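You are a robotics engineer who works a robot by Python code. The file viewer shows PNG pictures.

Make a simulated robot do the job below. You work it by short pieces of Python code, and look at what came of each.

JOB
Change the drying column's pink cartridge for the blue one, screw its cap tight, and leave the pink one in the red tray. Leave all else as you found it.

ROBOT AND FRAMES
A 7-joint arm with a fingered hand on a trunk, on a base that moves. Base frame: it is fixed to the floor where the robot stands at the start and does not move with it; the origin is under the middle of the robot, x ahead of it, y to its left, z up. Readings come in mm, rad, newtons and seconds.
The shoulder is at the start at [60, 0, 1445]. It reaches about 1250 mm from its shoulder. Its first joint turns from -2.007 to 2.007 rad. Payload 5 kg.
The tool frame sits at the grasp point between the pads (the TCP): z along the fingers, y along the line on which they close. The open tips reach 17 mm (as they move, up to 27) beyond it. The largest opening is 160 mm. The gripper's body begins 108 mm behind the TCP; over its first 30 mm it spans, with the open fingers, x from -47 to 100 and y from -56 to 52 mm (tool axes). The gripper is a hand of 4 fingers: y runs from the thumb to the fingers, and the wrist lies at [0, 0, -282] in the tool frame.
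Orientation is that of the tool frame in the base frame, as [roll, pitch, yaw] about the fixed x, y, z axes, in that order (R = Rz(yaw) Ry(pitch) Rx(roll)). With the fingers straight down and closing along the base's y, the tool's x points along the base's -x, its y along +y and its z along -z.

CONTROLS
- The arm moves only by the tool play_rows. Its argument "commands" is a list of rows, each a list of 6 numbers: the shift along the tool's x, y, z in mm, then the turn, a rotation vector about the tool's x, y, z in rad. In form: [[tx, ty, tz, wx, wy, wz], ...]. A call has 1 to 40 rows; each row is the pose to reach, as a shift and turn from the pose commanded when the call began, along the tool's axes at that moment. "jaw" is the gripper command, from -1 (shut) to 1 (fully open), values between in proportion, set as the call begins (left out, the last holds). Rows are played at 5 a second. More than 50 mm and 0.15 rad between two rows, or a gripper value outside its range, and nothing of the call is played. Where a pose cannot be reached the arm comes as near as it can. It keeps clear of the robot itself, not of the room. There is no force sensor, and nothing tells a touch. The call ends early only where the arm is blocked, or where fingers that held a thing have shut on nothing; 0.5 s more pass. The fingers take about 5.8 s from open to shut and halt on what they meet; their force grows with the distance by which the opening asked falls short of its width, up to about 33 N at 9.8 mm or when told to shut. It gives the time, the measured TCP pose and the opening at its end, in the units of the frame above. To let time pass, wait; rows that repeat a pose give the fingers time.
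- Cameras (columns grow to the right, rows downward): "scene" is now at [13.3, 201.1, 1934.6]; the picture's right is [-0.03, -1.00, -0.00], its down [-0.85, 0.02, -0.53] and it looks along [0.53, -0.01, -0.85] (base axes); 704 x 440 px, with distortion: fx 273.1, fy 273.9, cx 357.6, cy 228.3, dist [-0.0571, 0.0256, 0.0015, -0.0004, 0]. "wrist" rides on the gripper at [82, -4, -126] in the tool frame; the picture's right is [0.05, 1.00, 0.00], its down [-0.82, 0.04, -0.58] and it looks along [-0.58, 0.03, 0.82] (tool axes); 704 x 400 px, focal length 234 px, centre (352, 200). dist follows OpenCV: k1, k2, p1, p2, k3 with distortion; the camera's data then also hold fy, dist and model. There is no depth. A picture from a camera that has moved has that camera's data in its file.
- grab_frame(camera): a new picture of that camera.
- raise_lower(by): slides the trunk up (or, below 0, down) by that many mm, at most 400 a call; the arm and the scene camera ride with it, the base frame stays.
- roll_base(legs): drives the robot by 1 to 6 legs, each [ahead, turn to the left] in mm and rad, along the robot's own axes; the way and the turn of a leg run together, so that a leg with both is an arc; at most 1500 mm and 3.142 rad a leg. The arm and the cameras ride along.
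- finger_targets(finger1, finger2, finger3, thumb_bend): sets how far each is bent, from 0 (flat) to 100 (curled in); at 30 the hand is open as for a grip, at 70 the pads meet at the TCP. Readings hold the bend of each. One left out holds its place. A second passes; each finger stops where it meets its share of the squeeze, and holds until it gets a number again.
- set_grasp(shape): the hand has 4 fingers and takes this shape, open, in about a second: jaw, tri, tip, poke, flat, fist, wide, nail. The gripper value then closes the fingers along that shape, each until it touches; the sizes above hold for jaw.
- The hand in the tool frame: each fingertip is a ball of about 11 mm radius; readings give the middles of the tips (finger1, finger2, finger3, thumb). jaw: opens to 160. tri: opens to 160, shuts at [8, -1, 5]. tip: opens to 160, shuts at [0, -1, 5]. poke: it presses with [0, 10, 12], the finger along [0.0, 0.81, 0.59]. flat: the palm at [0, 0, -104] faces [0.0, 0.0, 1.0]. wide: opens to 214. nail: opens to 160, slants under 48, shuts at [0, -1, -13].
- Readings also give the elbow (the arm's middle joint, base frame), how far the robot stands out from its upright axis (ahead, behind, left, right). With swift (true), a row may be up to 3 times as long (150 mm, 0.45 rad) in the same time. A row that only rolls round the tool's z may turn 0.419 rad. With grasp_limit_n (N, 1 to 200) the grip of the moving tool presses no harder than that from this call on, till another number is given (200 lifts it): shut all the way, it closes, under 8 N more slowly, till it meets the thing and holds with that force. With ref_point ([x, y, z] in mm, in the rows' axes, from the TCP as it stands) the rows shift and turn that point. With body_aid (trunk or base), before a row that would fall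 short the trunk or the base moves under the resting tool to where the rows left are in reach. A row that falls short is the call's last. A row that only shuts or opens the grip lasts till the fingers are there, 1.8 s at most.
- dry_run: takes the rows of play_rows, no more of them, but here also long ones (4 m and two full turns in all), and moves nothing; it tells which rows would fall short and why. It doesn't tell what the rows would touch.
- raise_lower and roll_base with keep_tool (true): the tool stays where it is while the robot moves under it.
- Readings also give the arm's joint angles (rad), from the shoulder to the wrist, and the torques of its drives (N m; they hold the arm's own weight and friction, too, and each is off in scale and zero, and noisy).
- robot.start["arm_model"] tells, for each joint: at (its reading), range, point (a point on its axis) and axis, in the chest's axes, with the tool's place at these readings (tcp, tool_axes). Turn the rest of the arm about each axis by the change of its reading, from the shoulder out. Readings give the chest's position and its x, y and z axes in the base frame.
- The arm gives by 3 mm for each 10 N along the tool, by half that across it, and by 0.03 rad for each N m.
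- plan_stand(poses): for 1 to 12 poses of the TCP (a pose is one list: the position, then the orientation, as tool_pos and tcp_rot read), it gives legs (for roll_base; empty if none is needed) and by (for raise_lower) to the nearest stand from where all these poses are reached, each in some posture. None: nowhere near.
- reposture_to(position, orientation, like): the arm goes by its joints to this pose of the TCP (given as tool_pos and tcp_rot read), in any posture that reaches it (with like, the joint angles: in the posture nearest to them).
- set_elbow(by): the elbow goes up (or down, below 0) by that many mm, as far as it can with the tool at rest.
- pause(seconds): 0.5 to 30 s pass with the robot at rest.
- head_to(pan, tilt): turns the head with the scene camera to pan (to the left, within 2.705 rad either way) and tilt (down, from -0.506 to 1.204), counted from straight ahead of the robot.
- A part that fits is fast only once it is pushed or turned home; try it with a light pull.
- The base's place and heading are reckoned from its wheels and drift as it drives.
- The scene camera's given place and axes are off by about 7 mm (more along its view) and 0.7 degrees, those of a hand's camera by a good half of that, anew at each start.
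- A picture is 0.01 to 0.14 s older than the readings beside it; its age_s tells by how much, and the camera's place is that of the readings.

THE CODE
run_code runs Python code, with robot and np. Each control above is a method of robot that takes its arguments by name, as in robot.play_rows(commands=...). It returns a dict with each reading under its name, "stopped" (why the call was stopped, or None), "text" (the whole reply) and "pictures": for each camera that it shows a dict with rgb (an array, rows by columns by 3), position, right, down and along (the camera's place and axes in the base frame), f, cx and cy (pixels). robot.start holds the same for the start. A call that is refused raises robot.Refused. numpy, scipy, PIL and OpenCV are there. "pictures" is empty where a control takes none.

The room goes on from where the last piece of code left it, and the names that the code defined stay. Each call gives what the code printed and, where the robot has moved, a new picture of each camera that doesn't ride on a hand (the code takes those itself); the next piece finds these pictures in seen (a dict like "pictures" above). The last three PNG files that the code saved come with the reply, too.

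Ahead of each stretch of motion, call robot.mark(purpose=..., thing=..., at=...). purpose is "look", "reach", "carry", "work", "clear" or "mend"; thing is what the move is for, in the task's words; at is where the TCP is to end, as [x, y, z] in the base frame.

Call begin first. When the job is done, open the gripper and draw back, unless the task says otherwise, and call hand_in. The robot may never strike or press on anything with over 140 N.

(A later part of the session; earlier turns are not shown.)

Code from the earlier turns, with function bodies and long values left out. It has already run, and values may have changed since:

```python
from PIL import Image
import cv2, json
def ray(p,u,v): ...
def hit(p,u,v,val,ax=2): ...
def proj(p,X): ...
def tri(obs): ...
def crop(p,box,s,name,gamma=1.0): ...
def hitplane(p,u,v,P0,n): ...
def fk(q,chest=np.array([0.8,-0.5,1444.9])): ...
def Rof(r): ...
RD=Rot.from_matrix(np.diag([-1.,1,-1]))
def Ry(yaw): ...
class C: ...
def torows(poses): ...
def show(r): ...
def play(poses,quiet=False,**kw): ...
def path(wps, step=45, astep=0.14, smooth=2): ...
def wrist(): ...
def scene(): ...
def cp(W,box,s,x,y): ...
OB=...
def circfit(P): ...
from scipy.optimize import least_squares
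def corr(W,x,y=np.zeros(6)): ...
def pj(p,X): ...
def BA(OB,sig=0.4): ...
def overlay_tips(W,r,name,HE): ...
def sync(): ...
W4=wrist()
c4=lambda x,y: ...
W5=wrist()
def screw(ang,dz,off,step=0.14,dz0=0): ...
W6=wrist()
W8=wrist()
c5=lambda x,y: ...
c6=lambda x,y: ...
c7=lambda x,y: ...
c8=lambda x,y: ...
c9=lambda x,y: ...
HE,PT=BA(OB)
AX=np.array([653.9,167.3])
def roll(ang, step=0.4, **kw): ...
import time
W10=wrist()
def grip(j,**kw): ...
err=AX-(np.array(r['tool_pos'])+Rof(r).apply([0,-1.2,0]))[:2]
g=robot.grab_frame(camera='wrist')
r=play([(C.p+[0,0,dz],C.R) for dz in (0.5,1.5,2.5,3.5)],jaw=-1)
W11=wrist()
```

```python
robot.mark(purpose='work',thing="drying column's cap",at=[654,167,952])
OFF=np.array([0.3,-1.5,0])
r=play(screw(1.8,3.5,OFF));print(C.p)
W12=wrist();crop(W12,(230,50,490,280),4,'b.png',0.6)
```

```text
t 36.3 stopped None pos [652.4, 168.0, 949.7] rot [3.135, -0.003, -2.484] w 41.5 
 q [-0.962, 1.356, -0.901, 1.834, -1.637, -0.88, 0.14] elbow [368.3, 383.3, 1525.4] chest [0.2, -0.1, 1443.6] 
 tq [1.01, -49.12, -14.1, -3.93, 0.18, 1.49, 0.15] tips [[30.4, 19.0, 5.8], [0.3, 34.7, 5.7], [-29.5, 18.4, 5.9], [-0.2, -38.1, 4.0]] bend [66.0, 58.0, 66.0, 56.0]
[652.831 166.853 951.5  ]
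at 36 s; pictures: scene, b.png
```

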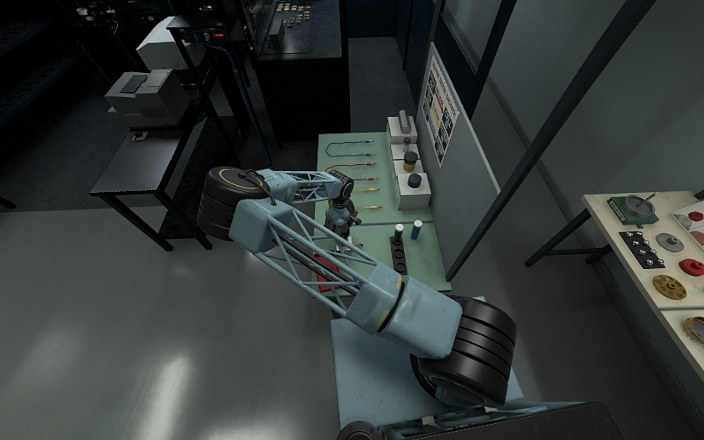

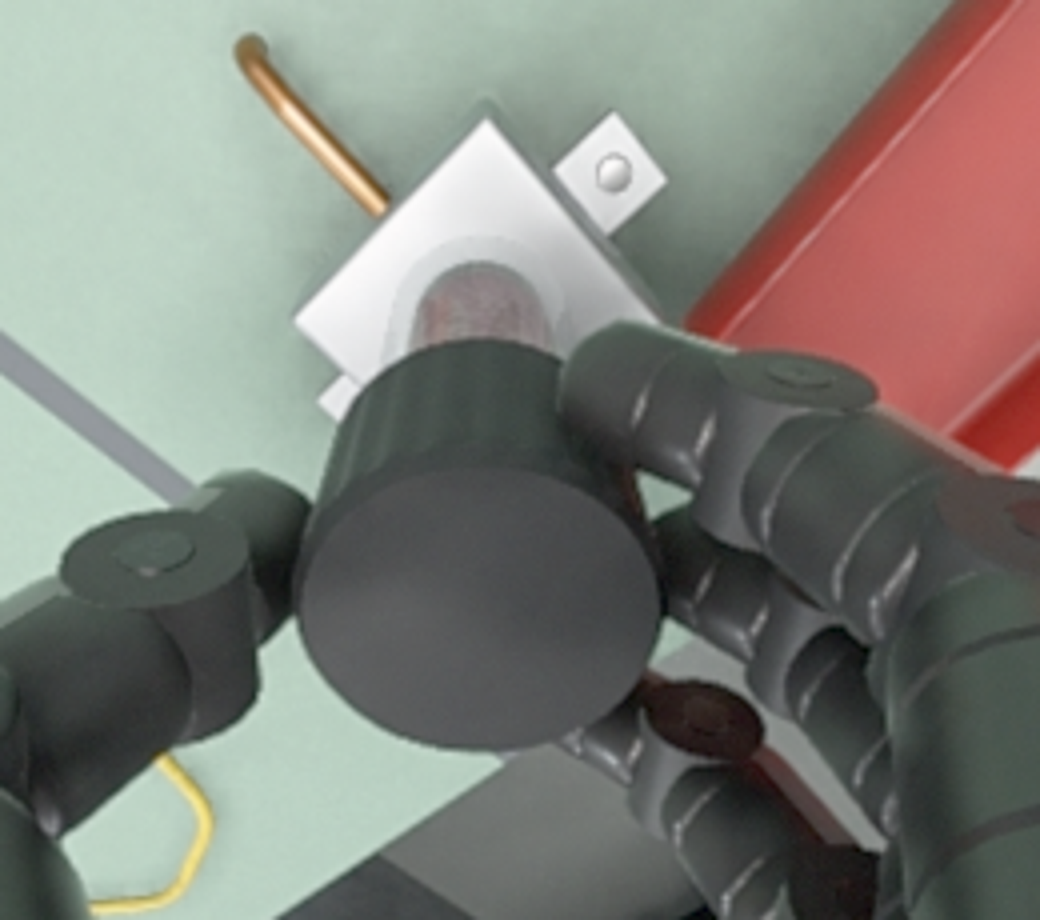

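```python
robot.mark(purpose='work',thing="drying column's cap",at=[654,167,955])
r=play(screw(2.9,3.5,OFF));print(C.p)
R13=r;W13=wrist();crop(W13,(230,50,490,280),4,'b.png',0.6)
```

```text
t 41.2 stopped None pos [654.2, 166.7, 950.0] rot [3.137, 0.001, 0.414] w 40.9 
 q [-0.895, 1.279, -0.803, 1.838, -1.719, -0.768, -2.749] elbow [387.9, 361.0, 1560.6] chest [0.6, -0.3, 1443.5] 
 tq [3.19, -55.89, -14.7, -6.51, 0.3, 1.42, 0.11] tips [[30.4, 19.0, 5.8], [0.3, 34.7, 5.7], [-30.0, 19.8, 5.9], [-0.2, -38.1, 4.0]] bend [66.0, 58.0, 66.0, 56.0]
[653.821 163.981 955.   ]
at 41 s; pictures: scene, b.png
```

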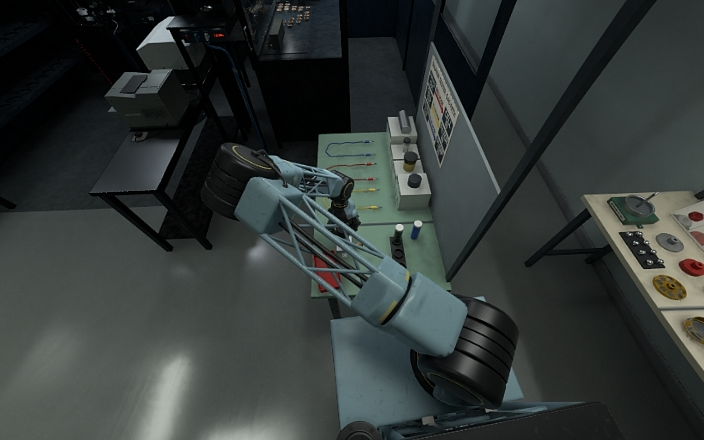

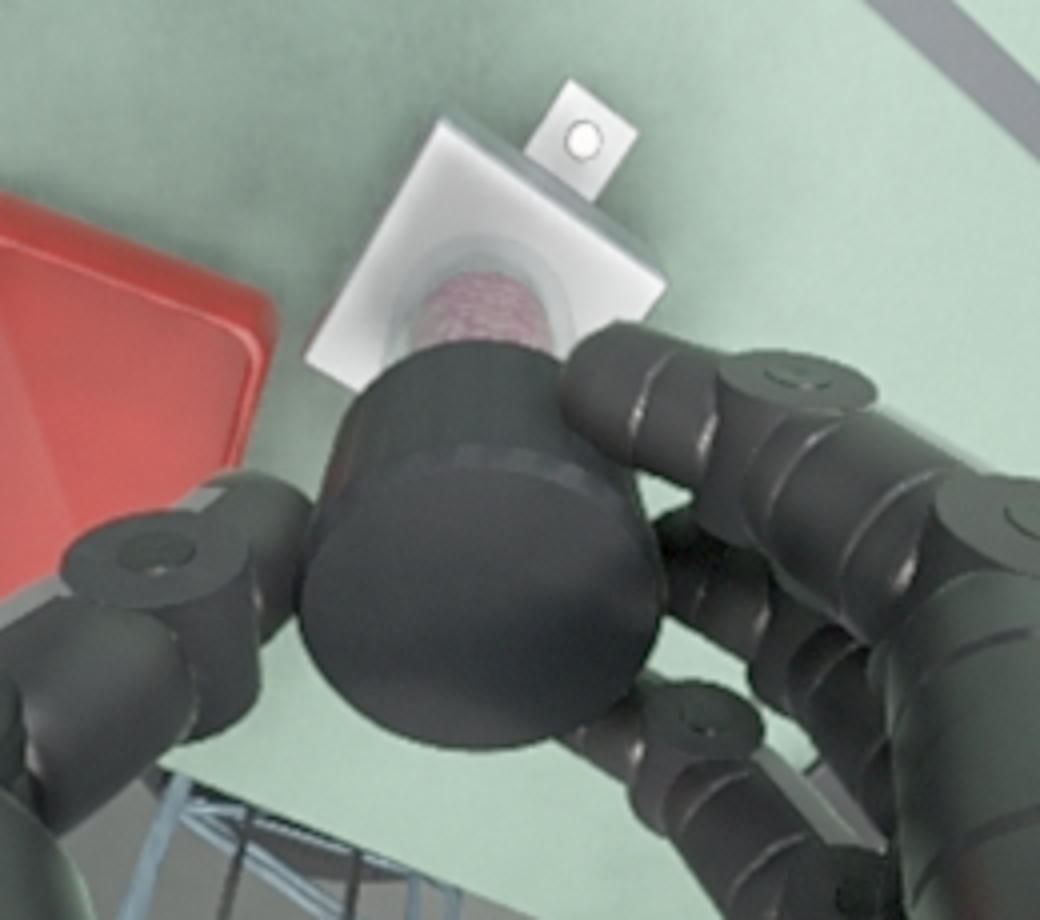

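```python
from scipy.ndimage import map_coordinates
def edgefit(W,c,z,rad,angs,search=5,chan=1,sign=1):
    V=corr(W,HE);g=(W['rgb'][:,:,chan]/255.)**1.0;pts=[]
    cc=pj(V,np.r_[c,z])
    for a in angs:
        q=pj(V,np.r_[c+rad*np.array([np.cos(a),np.sin(a)]),z]);d=(q-cc)/np.linalg.norm(q-cc)
        t=np.arange(-search,search,0.1);s=q+t[:,None]*d
        v=map_coordinates(g,[s[:,1]-.5,s[:,0]-.5],order=3);dv=sign*np.gradient(v)
        if dv.max()>0.012: pts.append(s[dv.argmax()])
    return V,np.array(pts)
def capz(W,c=None,z0=957):
    c=AX if c is None else c
    a0=np.arctan2(*(c-W['position'][:2])[::-1])
    V,pts=edgefit(W,c,z0,27.8,a0+np.linspace(-1.3,1.3,60))
    f=lambda x:[np.linalg.norm(hit(V,u,v,x[0])[:2]-c)-27.8 for u,v in pts]
    s=least_squares(f,[z0],loss='soft_l1',f_scale=0.3);return round(s.x[0],2),len(pts),round(np.median(abs(s.fun)),2)
for nm in ('W4','W5','W6','W7','W8','W9','W10','W11','W12','W13'): print(nm,capz(globals()[nm]))
```

```text
W4 (np.float64(955.2), 60, np.float64(0.52))
W5 (np.float64(958.61), 45, np.float64(0.26))
W6 (np.float64(956.83), 46, np.float64(0.16))
W7 (np.float64(959.33), 41, np.float64(0.12))
W8 (np.float64(960.81), 45, np.float64(0.28))
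W9 (np.float64(958.87), 44, np.float64(0.28))
W10 (np.float64(958.76), 60, np.float64(0.63))
W11 (np.float64(959.14), 47, np.float64(0.12))
W12 (np.float64(959.24), 38, np.float64(0.11))
W13 (np.float64(959.96), 44, np.float64(0.11))
at 41 s; pictures: none, as the robot has not moved
```

```python
BL=np.array([PT['block'+k] for k in 'ABCD']);BL[:,2]=825.1
def block_edges(V,g):
    obs=[]
    for i in range(4):
        a,b=BL[i],BL[(i+1)%4];qa,qb=pj(V,a),pj(V,b);d=(qb-qa)/np.linalg.norm(qb-qa);nrm=np.array([d[1],-d[0]])
        if nrm@((qa+qb)/2-pj(V,BL.mean(0)))<0:nrm=-nrm
        for f in np.linspace(0.04,0.96,30):
            q=qa+f*(qb-qa);t=np.arange(-2.5,2.5,0.05);s=q+t[:,None]*nrm
            v=map_coordinates(g,[s[:,1]-.5,s[:,0]-.5],order=3,prefilter=False);dv=-np.gradient(v)
            if v[0]>0.55 and dv.max()>0.006 and 3<dv.argmax()<len(t)-4: obs.append((i,s[dv.argmax()]))
    return obs
def refine(W):
    g=W['rgb'][:,:,2]/255.;y=np.zeros(6)
    for it in range(2):
        obs=block_edges(corr(W,HE,y),g)
        def f(y):
            V=corr(W,HE,y);Q=[pj(V,b) for b in BL];res=[]
            for i,s in obs:
                d=Q[(i+1)%4]-Q[i];d=d/np.linalg.norm(d);e=s-Q[i];res.append((d[0]*e[1]-d[1]*e[0])/0.2)
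            return np.r_[res,y[:3]/0.7,y[3:]/0.002]
        y=least_squares(f,y,loss='soft_l1',x_scale=[1,1,1,.003,.003,.003]).x
    return corr(W,HE,y),y,len(obs)
def capz2(W):
    V,y,n=refine(W)
    a0=np.arctan2(*(AX-W['position'][:2])[::-1])
    _,pts=edgefit(W,AX,958,27.8,a0+np.linspace(-1.3,1.3,60))
    f=lambda x:[np.linalg.norm(hit(V,u,v,x[0])[:2]-AX)-27.6 for u,v in pts]
    s=least_squares(f,[958],loss='soft_l1',f_scale=0.3);return float(round(s.x[0],2)),n,y[:3],float(round(V['position'][2],2))
for nm in ('W4','W5','W6','W7','W8','W9','W10','W11','W12','W13'): print(nm,capz2(globals()[nm]))
```

```text
W4 (959.84, 83, array([1.144, 0.121, 5.159]), 1072.49)
W5 (960.72, 64, array([0.636, 1.899, 3.978]), 1075.42)
W6 (959.59, 69, array([-0.062,  0.065,  2.418]), 1074.25)
W7 (958.8, 70, array([-0.426,  0.013, -0.594]), 1072.94)
W8 (960.92, 71, array([2.517, 0.345, 2.507]), 1076.87)
W9 (960.76, 73, array([0.219, 0.487, 1.908]), 1076.84)
W10 (960.32, 82, array([ 1.711, -0.51 ,  2.354]), 1072.68)
W11 (960.34, 73, array([-0.342,  0.672,  1.646]), 1075.76)
W12 (959.77, 67, array([ 0.132,  0.385, -0.051]), 1074.68)
W13 (961.8, 74, array([ 0.247, -0.042,  1.553]), 1077.47)
at 41 s; pictures: none, as the robot has not moved
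```

```python
def warp_to_plane(W,z,half=80,res=0.25,c=None):
    V=corr(W,HE);c=AX if c is None else c
    xs=np.arange(-half,half,res);X,Y=np.meshgrid(c[0]+xs,c[1]-xs)
    D=np.stack([X,Y,np.full_like(X,z)],-1)-V['position'];zz=D@V['along']
    u=V['cx']+V['f']*(D@V['right'])/zz-.5;v=V['cy']+V['f']*(D@V['down'])/zz-.5
    return cv2.remap(W['rgb'],u.astype(np.float32),v.astype(np.float32),cv2.INTER_CUBIC)
k4=lambda W:(lambda x,y:cp(W,(230,50),4,x,y))
OB2={k:list(v) for k,v in OB.items()}
c=k4(W10);OB2['boltfar'].append(c(604,156));OB2['tabc1'].append(c(597,93));OB2['tabc2'].append(c(660,156));OB2['blockA'].append(c(301,350));OB2['blockB'].append(c(465,119));OB2['blockC'].append(c(676,310))
c=k4(W11);OB2['boltnear'].append(c(328,196));OB2['blockA'].append(c(437,119));OB2['blockB'].append(c(670,289));OB2['blockD'].append(c(301,358))
c=k4(W12);OB2['boltnear'].append(c(614,173));OB2['blockD'].append(c(487,118));OB2['blockC'].append(c(292,322))
c=k4(W13);OB2['boltfar'].append(c(583,140));OB2['tabc1'].append(c(571,78));OB2['tabc2'].append(c(639,134));OB2['blockA'].append(c(303,358));OB2['blockB'].append(c(441,118));OB2['blockC'].append(c(668,286))
HE2,PT2=BA(OB2)
def pnp(W,OBs,P):
    obs=[(P[k],o[1:]) for k in OBs for o in OBs[k] if o[0] is W]
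    f=lambda y:np.r_[np.concatenate([(pj(corr(W,HE2,y),X)-uv)/0.25 for X,uv in obs]),y[:3]/0.7,y[3:]/0.002]
    y=least_squares(f,np.zeros(6),x_scale=[1,1,1,.003,.003,.003]).x;return corr(W,HE2,y),y
for nm in ('W4','W5','W6','W7','W8','W9','W10','W11','W12','W13'):
    W=globals()[nm];V,y=pnp(W,OB2,PT2)
    a0=np.arctan2(*(AX-W['position'][:2])[::-1]);_,pts=edgefit(W,AX,958,27.8,a0+np.linspace(-1.3,1.3,60))
    s=least_squares(lambda x:[np.linalg.norm(hit(V,u,v,x[0])[:2]-AX)-27.6 for u,v in pts],[958],loss='soft_l1',f_scale=0.3)
    print(nm,s.x,y[:3],V['position'][2])
```

```text
cost 27.572116115930392 120 he [-1.367 -2.575 -1.714  0.002  0.005 -0.004] sd [0.627 1.657 2.114 0.003 0.002 0.002]
W4 [957.165] [ 0.007 -0.606  1.213] 1068.5215400851573
W5 [958.059] [-0.327  0.6   -0.257] 1071.1682429996465
W6 [956.998] [ 0.419 -0.353 -0.619] 1071.1974852106405
W7 [959.194] [-0.206 -0.114 -0.059] 1073.462618866715
W8 [959.052] [ 0.928  0.153 -0.523] 1073.8223317696286
W9 [959.198] [-0.662  0.207 -0.574] 1074.3394283593636
W10 [959.154] [ 0.452 -0.459  0.374] 1070.6887042720946
W11 [959.107] [-0.139  0.058 -0.113] 1073.9857767709643
W12 [959.577] [ 0.137  0.234 -0.165] 1074.5505560943475
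W13 [960.868] [-0.475 -0.092 -0.031] 1075.8751831248098
at 41 s; pictures: none, as the robot has not moved
```

```python
HE=HE2
robot.mark(purpose='work',thing="drying column's cap",at=[654,167,948])
r=play([(C.p+[0,0.3,-4],C.R),(C.p+[0,0.8,-6.5],C.R)],jaw=-0.1)
r=grip(-0.1)
if r['grip_width']>64:
    r=roll(-5.55)
    print(AX-(np.array(r['tool_pos'])+Rof(r).apply([0,-1.5,0]))[:2])
    r=grip(-1)
W14=wrist();crop(W14,(230,50,490,280),4,'b.png',0.6);print(C.p)
```

```text
t 42.0 stopped None pos [654.4, 166.5, 952.1] rot [3.141, 0.001, 0.416] w 44.9 
 q [-0.894, 1.281, -0.801, 1.834, -1.717, -0.77, -2.747] elbow [390.8, 362.4, 1560.3] chest [-0.1, 0.0, 1443.0] 
 tq [-0.46, -45.76, -9.17, -5.04, 0.31, 0.89, 0.05] tips [[30.4, 21.4, 6.2], [0.3, 37.6, 6.5], [-30.6, 21.5, 6.3], [0.1, -41.9, 4.1]] bend [65.0, 56.0, 65.0, 55.0]
t 42.7 stopped None pos [654.0, 168.2, 949.3] rot [-3.14, 0.001, 0.411] w 77.7 
 q [-0.892, 1.281, -0.799, 1.834, -1.716, -0.77, -2.745] elbow [389.5, 359.2, 1559.1] chest [0.3, 0.3, 1442.9] 
 tq [0.89, -44.75, -9.04, -2.2, -0.39, 0.86, 0.07] tips [[30.3, 47.3, 5.8], [0.2, 48.6, 5.9], [-30.2, 48.7, 6.2], [0.3, -53.4, 4.3]] bend [52.0, 51.0, 51.0, 50.0]
t 46.8 stopped None pos [653.7, 167.9, 949.7] rot [-3.139, 0.006, 1.136] w 72.6 
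 q [-0.991, 1.398, -0.948, 1.831, -1.599, -0.927, 2.803] elbow [361.2, 397.6, 1504.9] chest [-0.1, -0.1, 1445.9] 
 tq [3.32, -45.37, -11.7, -0.75, -0.6, 1.05, 0.14] tips [[30.3, 47.3, 5.8], [0.2, 47.0, 6.0], [-29.1, 46.0, 5.7], [-0.2, -49.1, 3.4]] bend [52.0, 52.0, 52.0, 52.0]
[ 1.56  -1.232]
t 49.9 stopped None pos [654.2, 168.0, 948.7] rot [3.14, 0.005, 1.143] w 42.2 
 q [-0.993, 1.4, -0.948, 1.833, -1.595, -0.927, 2.794] elbow [361.5, 396.4, 1503.6] chest [-0.0, 0.0, 1445.8] 
 tq [2.21, -45.12, -13.43, -1.28, -0.39, 1.08, 0.12] tips [[29.7, 20.1, 6.3], [-0.4, 36.2, 6.3], [-29.6, 20.9, 5.8], [-0.5, -37.9, 3.4]] bend [66.0, 57.0, 65.0, 57.0]
[653.821 164.781 948.5  ]
at 50 s; pictures: scene, b.png
```

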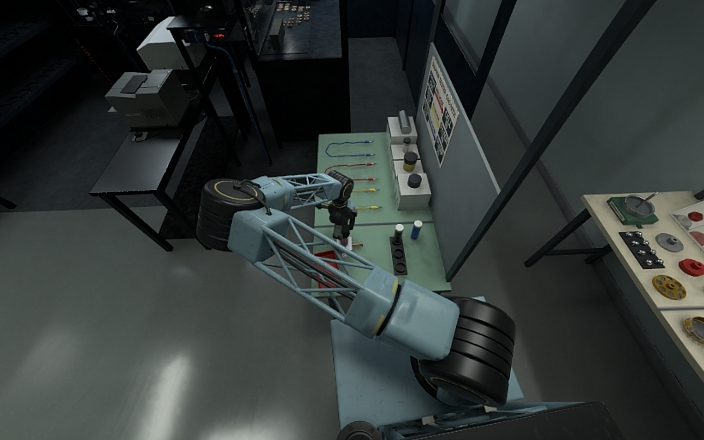

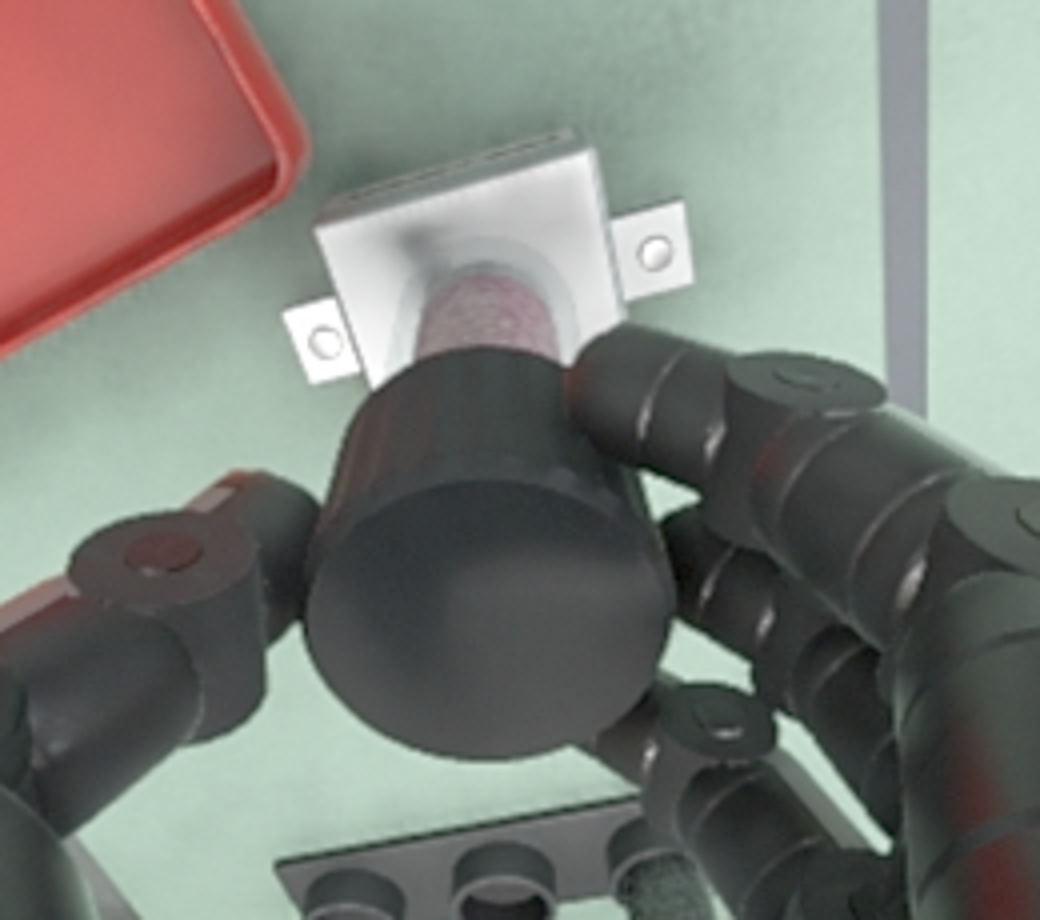

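```python
R14=r
robot.mark(purpose='work',thing="drying column's cap",at=[654,167,954])
OFF=np.array([-0.3,-0.8,0])
r=play(screw(2.7,2.5,OFF,dz0=3));print(C.p)
R15=r;W15=wrist();crop(W15,(230,50,490,280),4,'b.png',0.6)
```

```text
t 54.5 stopped None pos [653.0, 167.3, 950.2] rot [3.137, -0.001, -2.437] w 41.0 
 q [-0.963, 1.358, -0.906, 1.838, -1.628, -0.885, 0.086] elbow [369.1, 386.4, 1525.2] chest [0.4, 0.4, 1444.2] 
 tq [2.01, -53.46, -17.09, -3.42, 0.15, 1.23, 0.12] tips [[29.7, 20.1, 6.3], [-0.4, 36.2, 6.3], [-29.6, 20.9, 5.8], [-0.2, -38.2, 4.3]] bend [65.0, 57.0, 65.0, 57.0]
[652.224 165.26  954.   ]
at 54 s; pictures: scene, b.png
```

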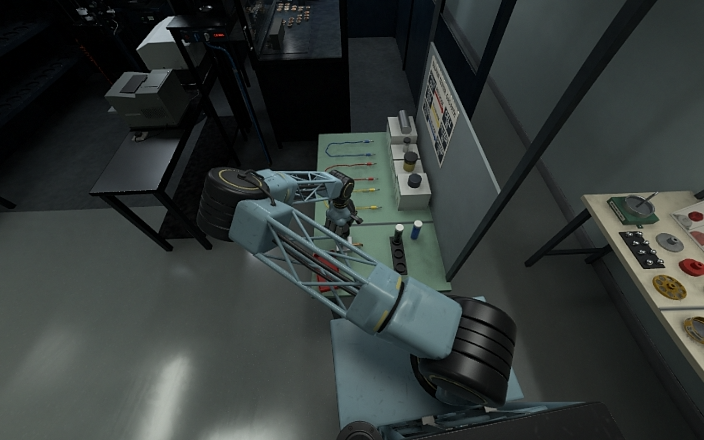

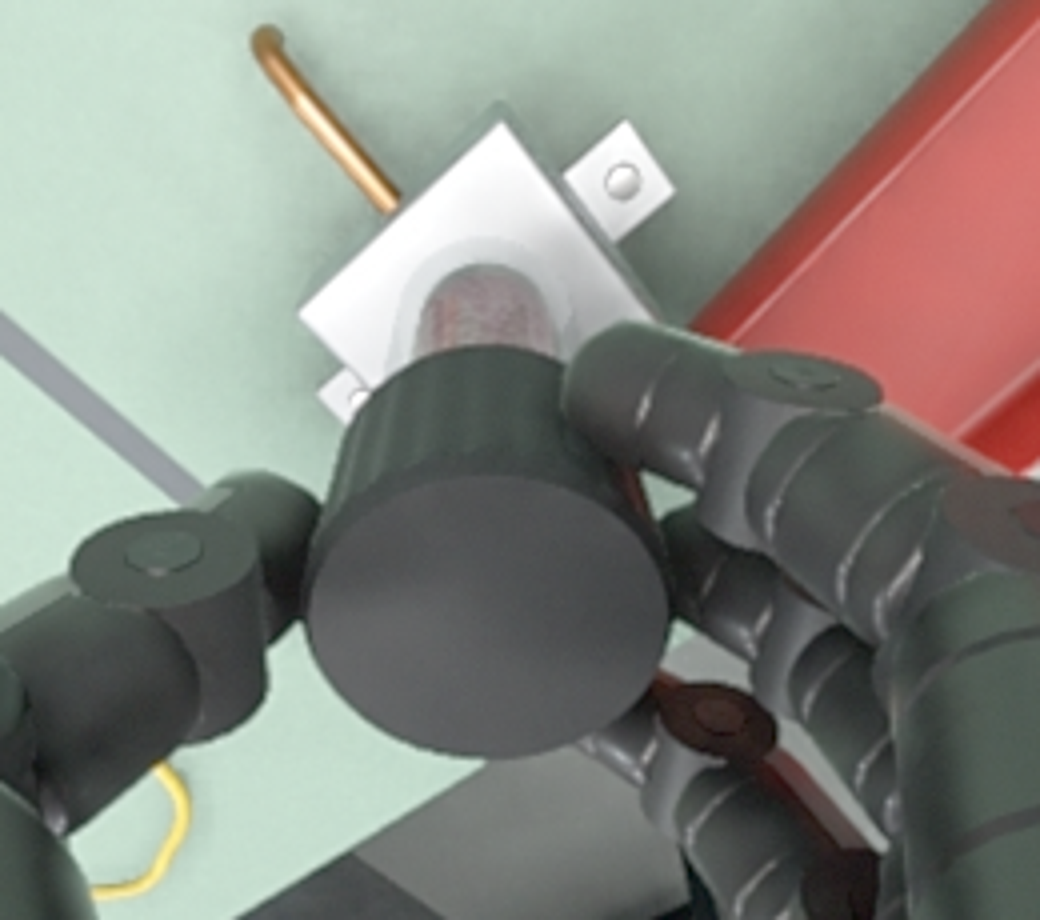

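```python
robot.mark(purpose='work',thing="drying column's cap",at=[654,167,955])
r=play(screw(2.9,1.0,OFF));print(C.p)
R16=r;W16=wrist();crop(W16,(230,50,490,280),4,'b.png',0.6)
```

```text
t 59.0 stopped None pos [654.1, 167.9, 949.7] rot [3.136, 0.0, 0.463] w 41.0 
 q [-0.895, 1.278, -0.801, 1.838, -1.723, -0.766, -2.791] elbow [385.9, 360.2, 1557.6] chest [0.4, 0.7, 1443.5] 
 tq [2.21, -53.08, -15.26, -4.74, 0.04, 1.21, 0.03] tips [[30.4, 19.6, 6.3], [-0.4, 36.2, 6.3], [-29.6, 20.9, 5.8], [-0.2, -38.2, 4.3]] bend [66.0, 57.0, 65.0, 57.0]
[653.591 164.257 955.   ]
at 59 s; pictures: scene, b.png
```

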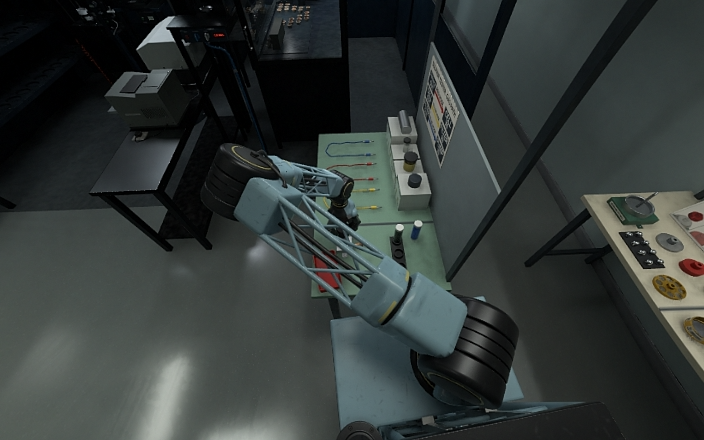

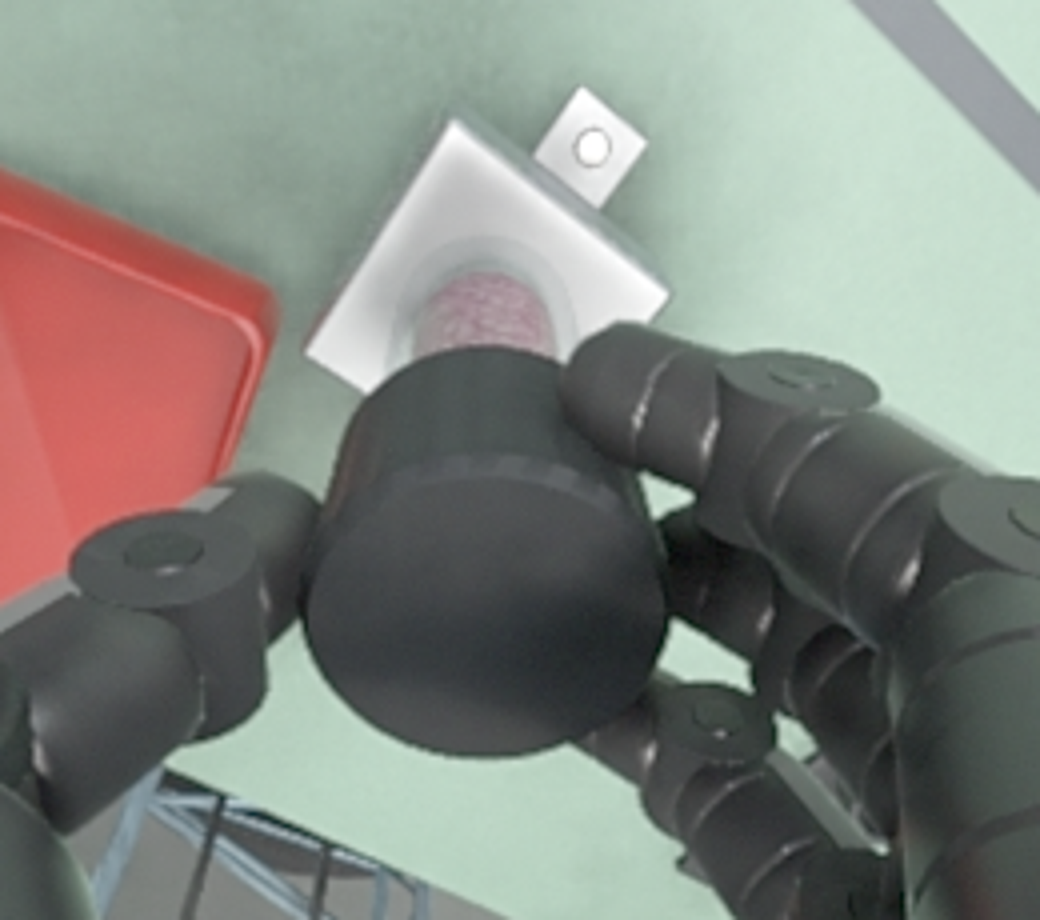

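```python
def add(W,d):
    c=k4(W)
    for k,v in d.items(): OB2[k].append(c(*v))
add(W14,dict(boltfar=(654,254),tabc1=(682,199),tabc2=(695,282),blockA=(314,229),blockB=(594,147),boltnear=(324,343)))
add(W15,dict(boltnear=(622,181),blockD=(502,120),blockC=(298,314)))
add(W16,dict(boltfar=(592,148),tabc1=(583,85),tabc2=(649,144),blockA=(304,351),blockB=(453,118),blockC=(670,296)))
HE2,PT2=BA(OB2)
def capz3(W):
    V,y=pnp(W,OB2,PT2)
    a0=np.arctan2(*(AX-W['position'][:2])[::-1]);_,pts=edgefit(W,AX,959,27.8,a0+np.linspace(-1.3,1.3,60))
    s=least_squares(lambda x:[np.linalg.norm(hit(V,u,v,x[0])[:2]-AX)-27.6 for u,v in pts],[958],loss='soft_l1',f_scale=0.3)
    return s.x,y[:3],V['position'][2]
for nm in ('W4','W5','W6','W7','W8','W9','W10','W11','W12','W13','W14','W15','W16'): print(nm,capz3(globals()[nm]))
def strip(W):
    a=W['rgb'][125:200,295:410].astype(float);a=np.clip((a-10)/60,0,1)*255
    return np.array(Image.fromarray(a.astype(np.uint8)).resize((115*5,75*5),Image.BICUBIC))
Image.fromarray(np.vstack([np.hstack([strip(W5),strip(W6),strip(W8)]),np.hstack([strip(W11),strip(W12),strip(W13)]),np.hstack([strip(W14),strip(W15),strip(W16)])])).save('a.png')
crop(seen['scene'],(415,40,475,180),8,'c.png',0.8)
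```

```text
cost 33.71260879143067 150 he [-1.3   -2.711 -1.731  0.002  0.005 -0.004] sd [0.607 1.652 2.112 0.003 0.002 0.002]
W4 (array([956.934]), array([-0.032, -0.552,  1.139]), np.float64(1068.3829958342417))
W5 (array([957.809]), array([-0.359,  0.638, -0.328]), np.float64(1071.0326529832173))
W6 (array([956.877]), array([ 0.464, -0.392, -0.639]), np.float64(1071.1129107230745))
W7 (array([959.238]), array([-0.155,  0.037, -0.042]), np.float64(1073.4155810825675))
W8 (array([958.85]), array([ 0.857,  0.241, -0.632]), np.float64(1073.6493509717372))
W9 (array([958.975]), array([-0.734,  0.295, -0.682]), np.float64(1074.1667094567856))
W10 (array([958.909]), array([ 0.38 , -0.371,  0.264]), np.float64(1070.5145125461452))
W11 (array([959.014]), array([-0.15 ,  0.066, -0.046]), np.float64(1073.9883805676411))
W12 (array([959.48]), array([ 0.206,  0.281, -0.181]), np.float64(1074.4710701428485))
W13 (array([960.627]), array([-0.548,  0.007, -0.141]), np.float64(1075.7015310388406))
W14 (array([960.464]), array([0.267, 0.009, 0.006]), np.float64(1073.136187751132))
W15 (array([961.634]), array([-0.185, -0.184,  0.201]), np.float64(1075.5452329716381))
W16 (array([961.97]), array([ 0.142, -0.436,  0.408]), np.float64(1075.646226148952))
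at 59 s; pictures: a.png, c.png
```

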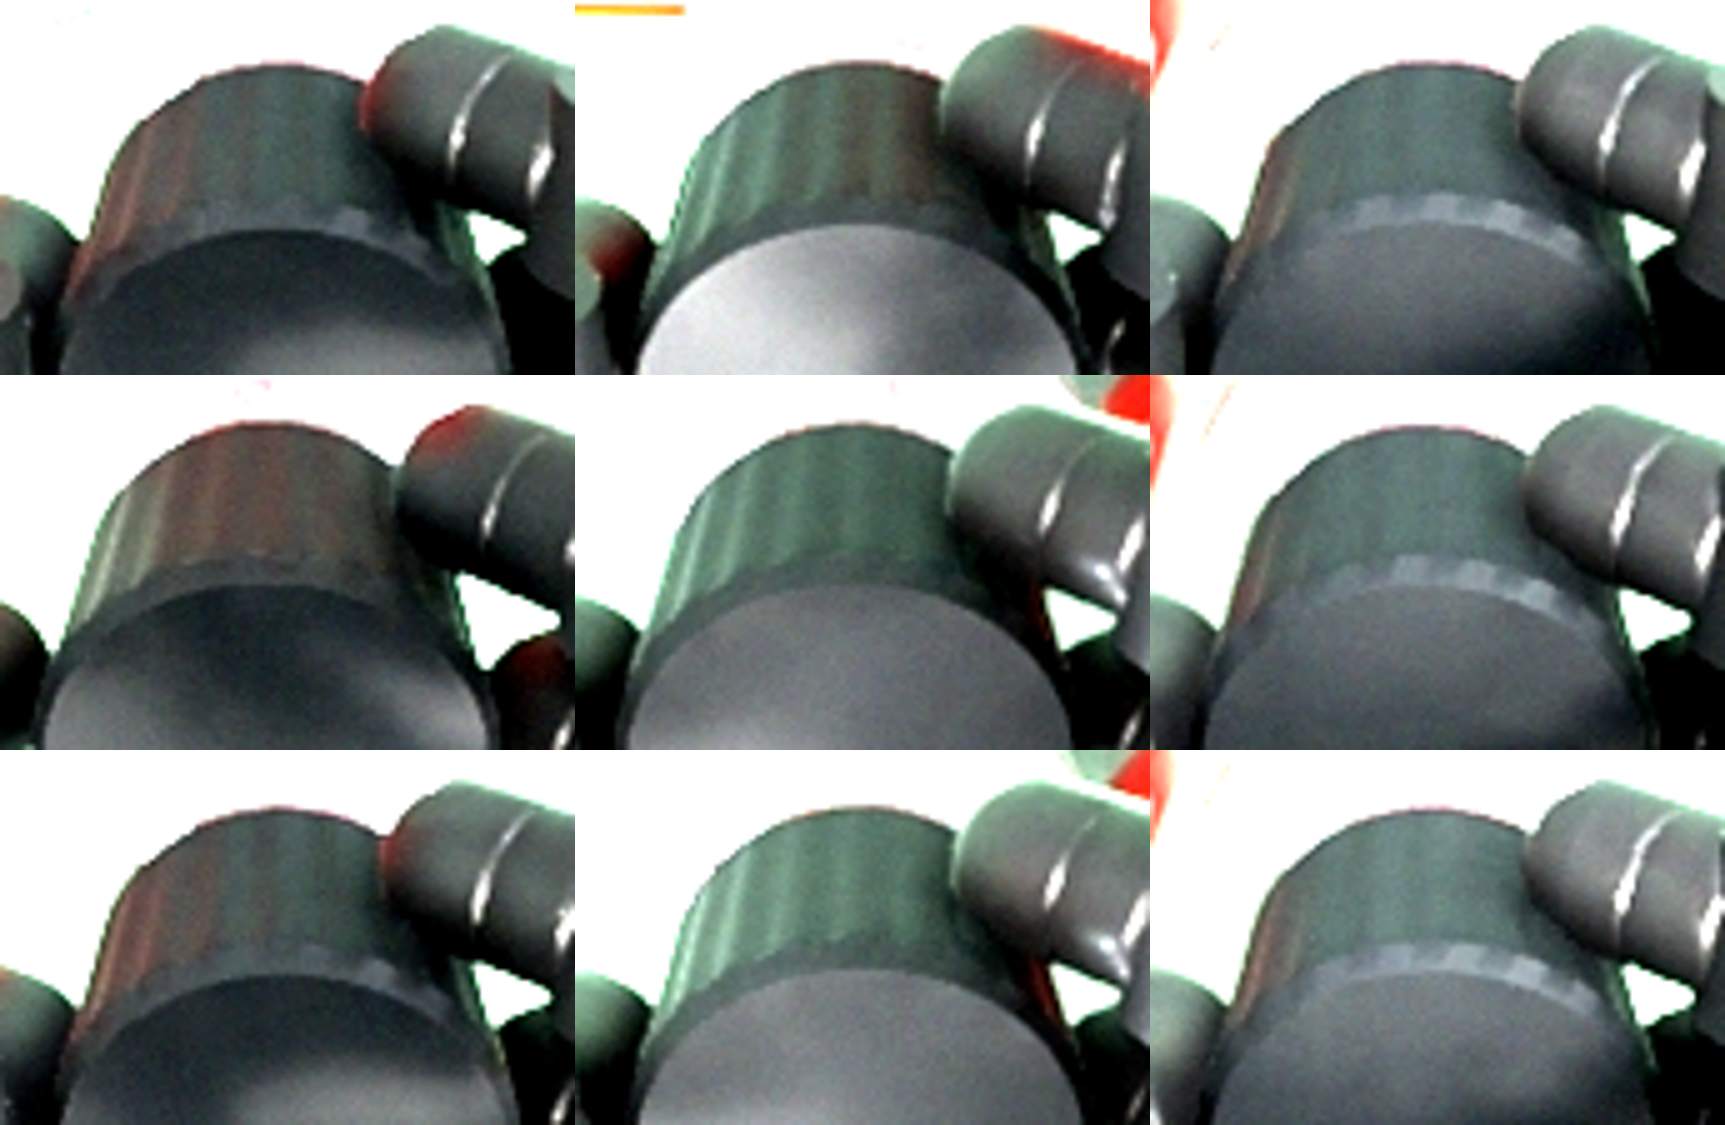

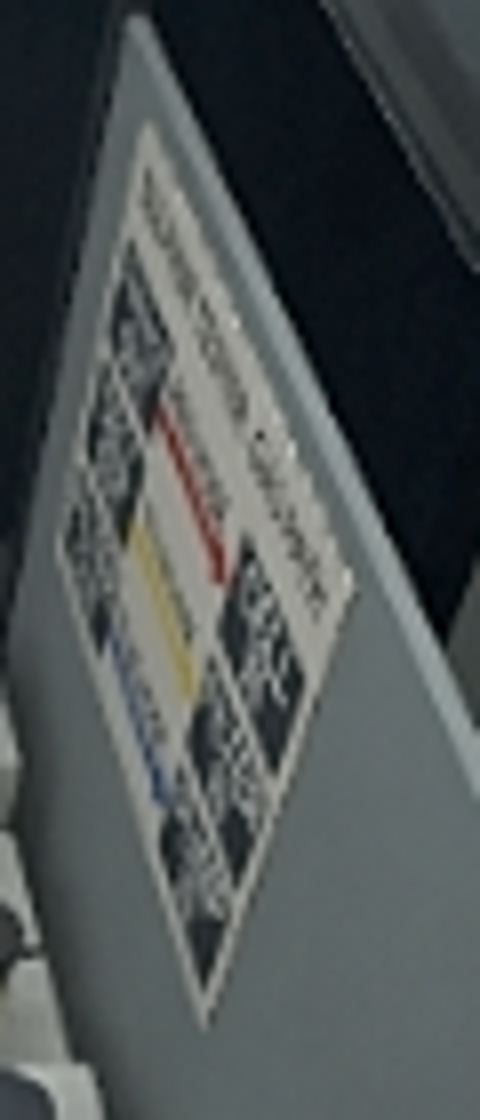

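```python
HE=HE2
robot.mark(purpose='work',thing="drying column's cap",at=[654,167,955])
r=play([(C.p+[0,0.3,-5.5],C.R)],quiet=True)
r=grip(-0.1)
if r['grip_width']>64:
    r=roll(-5.55)
    print(AX-(np.array(r['tool_pos'])+Rof(r).apply([0,-1.5,0]))[:2])
    r=grip(-1);R17=r;W17=wrist()
    r=play(screw(3.2,2.0,OFF,dz0=3));print(C.p)
R18=r;W18=wrist();crop(W18,(230,50,490,280),4,'b.png',0.6)
```

```text
t 61.2 stopped None pos [654.6, 166.4, 949.6] rot [3.14, 0.0, 0.46] w 74.4 
 q [-0.894, 1.278, -0.801, 1.838, -1.721, -0.766, -2.791] elbow [390.7, 362.2, 1559.3] chest [1.1, 1.0, 1444.3] 
 tq [0.25, -45.65, -9.5, -2.13, -0.43, 0.88, 0.08] tips [[29.6, 45.8, 5.7], [0.1, 48.2, 6.5], [-30.2, 45.8, 5.9], [0.3, -52.2, 4.3]] bend [52.0, 51.0, 52.0, 51.0]
t 66.0 stopped None pos [654.2, 167.8, 950.6] rot [-3.139, 0.005, 1.193] w 72.8 
 q [-0.99, 1.391, -0.944, 1.834, -1.606, -0.923, 2.747] elbow [359.1, 394.6, 1511.0] chest [1.1, 0.9, 1444.4] 
 tq [1.51, -43.28, -10.58, -1.62, -0.45, 0.9, 0.16] tips [[29.6, 45.8, 5.7], [-0.3, 47.0, 6.2], [-30.2, 45.8, 5.9], [0.0, -49.4, 3.5]] bend [52.0, 52.0, 52.0, 51.0]
[ 1.094 -1.053]
t 68.7 stopped None pos [652.9, 166.5, 950.6] rot [-3.141, 0.005, 1.193] w 41.9 
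 q [-0.991, 1.391, -0.944, 1.836, -1.604, -0.92, 2.745] elbow [360.5, 397.4, 1506.5] chest [1.0, 1.0, 1444.4] 
 tq [2.1, -45.14, -12.32, -1.37, -0.22, 1.03, 0.03] tips [[30.3, 20.7, 5.1], [-1.0, 36.5, 6.0], [-30.4, 21.2, 6.3], [-0.3, -37.0, 3.3]] bend [65.0, 57.0, 65.0, 57.0]
t 73.6 stopped None pos [653.5, 167.4, 955.4] rot [-3.14, -0.002, -1.886] w 41.7 
 q [-0.963, 1.346, -0.901, 1.843, -1.641, -0.873, -0.461] elbow [370.1, 386.6, 1532.4] chest [-0.3, 0.0, 1445.6] 
 tq [1.43, -44.18, -10.9, -1.14, -0.54, 0.47, 0.19] tips [[30.3, 20.7, 5.1], [-0.4, 35.6, 6.1], [-30.4, 21.2, 6.3], [-0.3, -37.0, 3.3]] bend [65.0, 57.0, 65.0, 57.0]
[651.883 164.542 954.5  ]
at 74 s; pictures: scene, b.png
```

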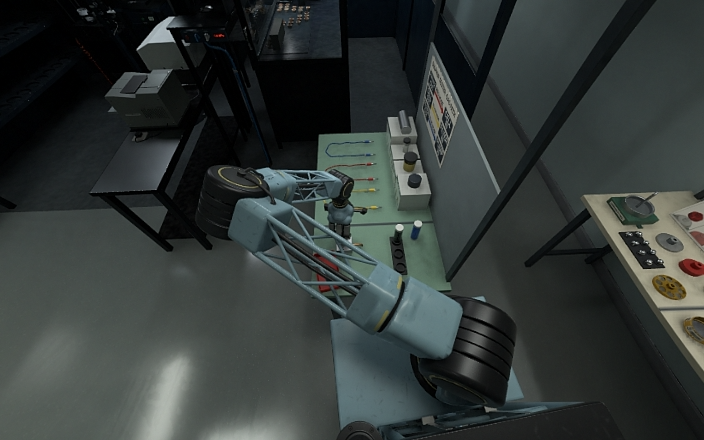

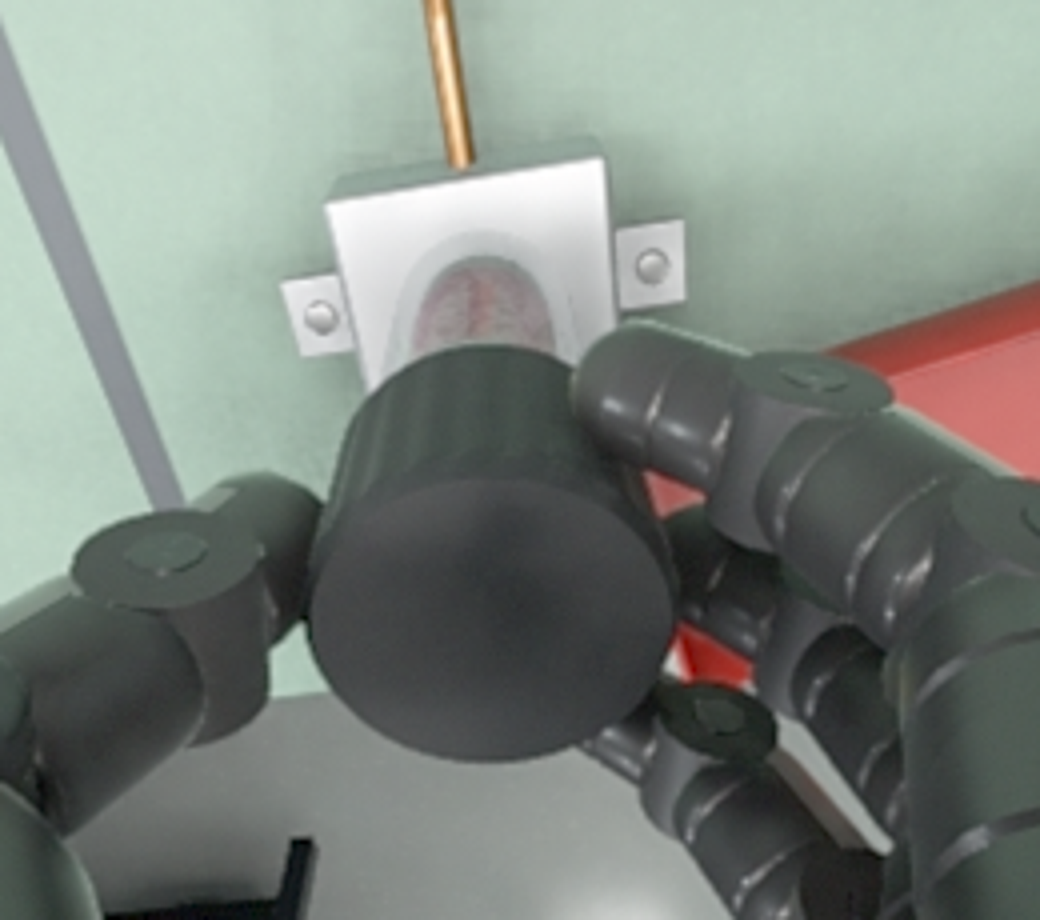

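```python
V,_=pnp(W4,OB2,PT2)
for z in (908,911,914): print(z,np.linalg.norm(hit(V,*c4(480,410)[1:],z)[:2]-AX))
print({k:PT2[k] for k in PT2})
def yawof(R): return (R*RD.inv()).as_euler('zyx')[0]
C.p=C.p+[1.0,2.3,0.5]   # bookkeeping: mean offset of readings from the commanded pose
robot.mark(purpose='carry',thing="drying column's cap",at=[525,75,831])
p0=C.p.copy()
r=play(path([(p0+[0,0,55],C.R)],step=14)); W19=wrist()
if not r['stopped']:
    r=play(path([([560,99,1010],C.R),([525,75,930],C.R),([525,75,850],C.R)],step=40))
R20=r;W20=wrist();crop(W19,(230,50,490,280),4,'b.png',0.6);crop(W20,(0,0,704,400),2,'c.png',0.8)
```

```text
908 26.5020649768497
911 27.63332567649702
914 28.764699933097173
{'boltfar': array([702.965, 162.3  , 802.157]), 'tabc1': array([713.936, 172.718, 801.083]), 'tabc2': array([711.352, 149.737, 800.884]), 'rackA': array([471.554, -35.554, 799.809]), 'rackB': array([668.954, -54.715, 802.891]), 'rackC': array([ 663.013, -114.233,  801.331]), 'green': array([637.001, -80.939, 927.234]), 'blue': array([ 649.092, -170.885,  918.771]), 'tcorner': array([ 367.912, -267.272,  795.719]), 'boltnear': array([604.499, 172.501, 801.556]), 'blockA': array([622.122, 206.73 , 824.262]), 'blockB': array([693.989, 198.956, 825.176]), 'blockC': array([685.727, 128.399, 825.579]), 'blockD': array([614.669, 135.746, 824.401])}
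t 74.9 stopped None pos [652.2, 166.0, 1009.6] rot [3.14, -0.001, -1.89] w 41.7 
 q [-0.995, 1.272, -0.963, 1.887, -1.709, -0.916, -0.433] elbow [355.2, 386.3, 1567.6] chest [-0.5, -0.3, 1445.2] 
 tq [1.35, -43.11, -9.8, -3.88, -0.46, 0.9, 0.26] tips [[30.3, 20.7, 5.1], [-0.4, 35.6, 6.1], [-30.4, 21.2, 6.3], [-0.3, -37.0, 3.3]] bend [65.0, 57.0, 65.0, 57.0]
t 76.8 stopped None pos [525.1, 74.5, 848.4] rot [3.139, -0.003, -1.888] w 41.7 
 q [-0.901, 1.485, -0.749, 2.065, -1.196, -0.82, -0.956] elbow [394.2, 373.3, 1456.1] chest [-0.7, 0.0, 1446.1] 
 tq [0.18, -39.96, -8.8, 2.74, -0.41, 0.95, 0.15] tips [[30.3, 20.7, 5.1], [-0.4, 35.6, 6.1], [-30.4, 21.2, 6.3], [-0.3, -37.0, 3.3]] bend [65.0, 57.0, 65.0, 57.0]
at 77 s; pictures: scene, b.png, c.png
```

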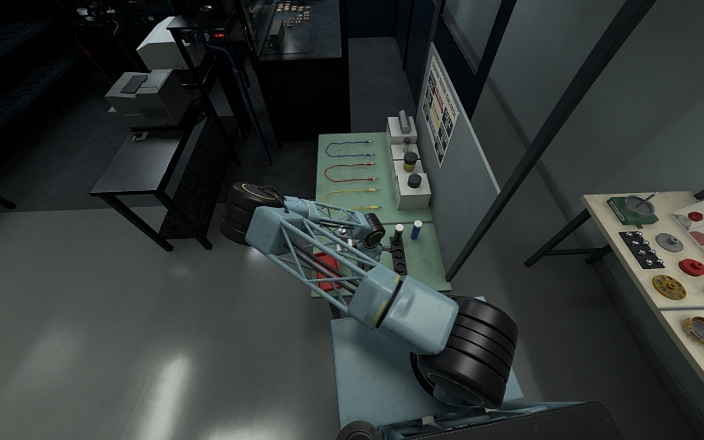

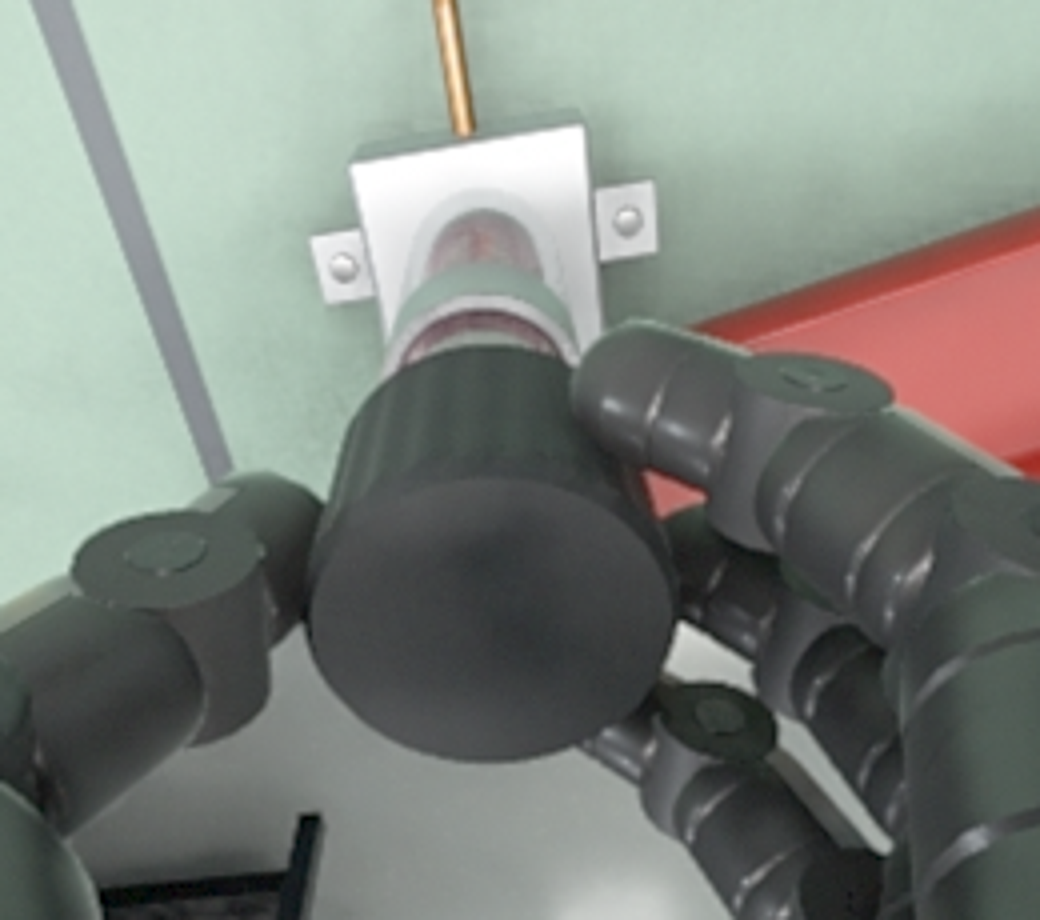

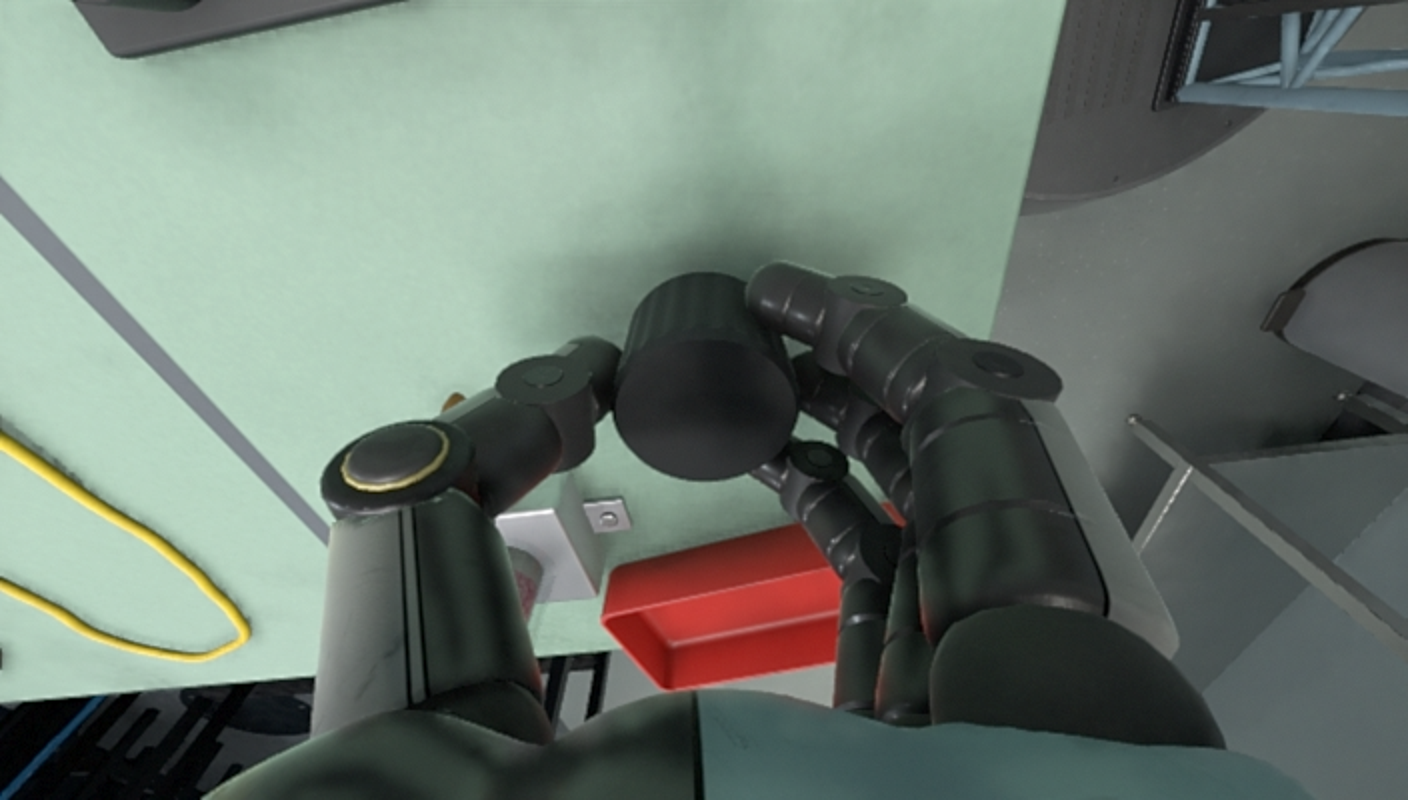

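```python
robot.mark(purpose='carry',thing="drying column's cap",at=[525,75,831])
r=play([([525,75,z],C.R) for z in (842,836,833,830.5)])
R21=r;W21=wrist();crop(W21,(230,50,490,280),4,'b.png',0.7)
```

```text
t 77.8 stopped None pos [525.0, 75.2, 829.4] rot [3.14, -0.003, -1.888] w 41.7 
 q [-0.894, 1.513, -0.728, 2.037, -1.171, -0.808, -0.962] elbow [392.6, 372.4, 1442.1] chest [-0.5, 0.1, 1446.0] 
 tq [0.96, -40.59, -8.06, 2.93, -0.56, 1.14, 0.11] tips [[30.3, 20.7, 5.1], [-0.4, 35.6, 6.1], [-30.4, 21.2, 6.3], [-0.3, -37.0, 3.3]] bend [65.0, 57.0, 65.0, 57.0]
at 78 s; pictures: scene, b.png
```

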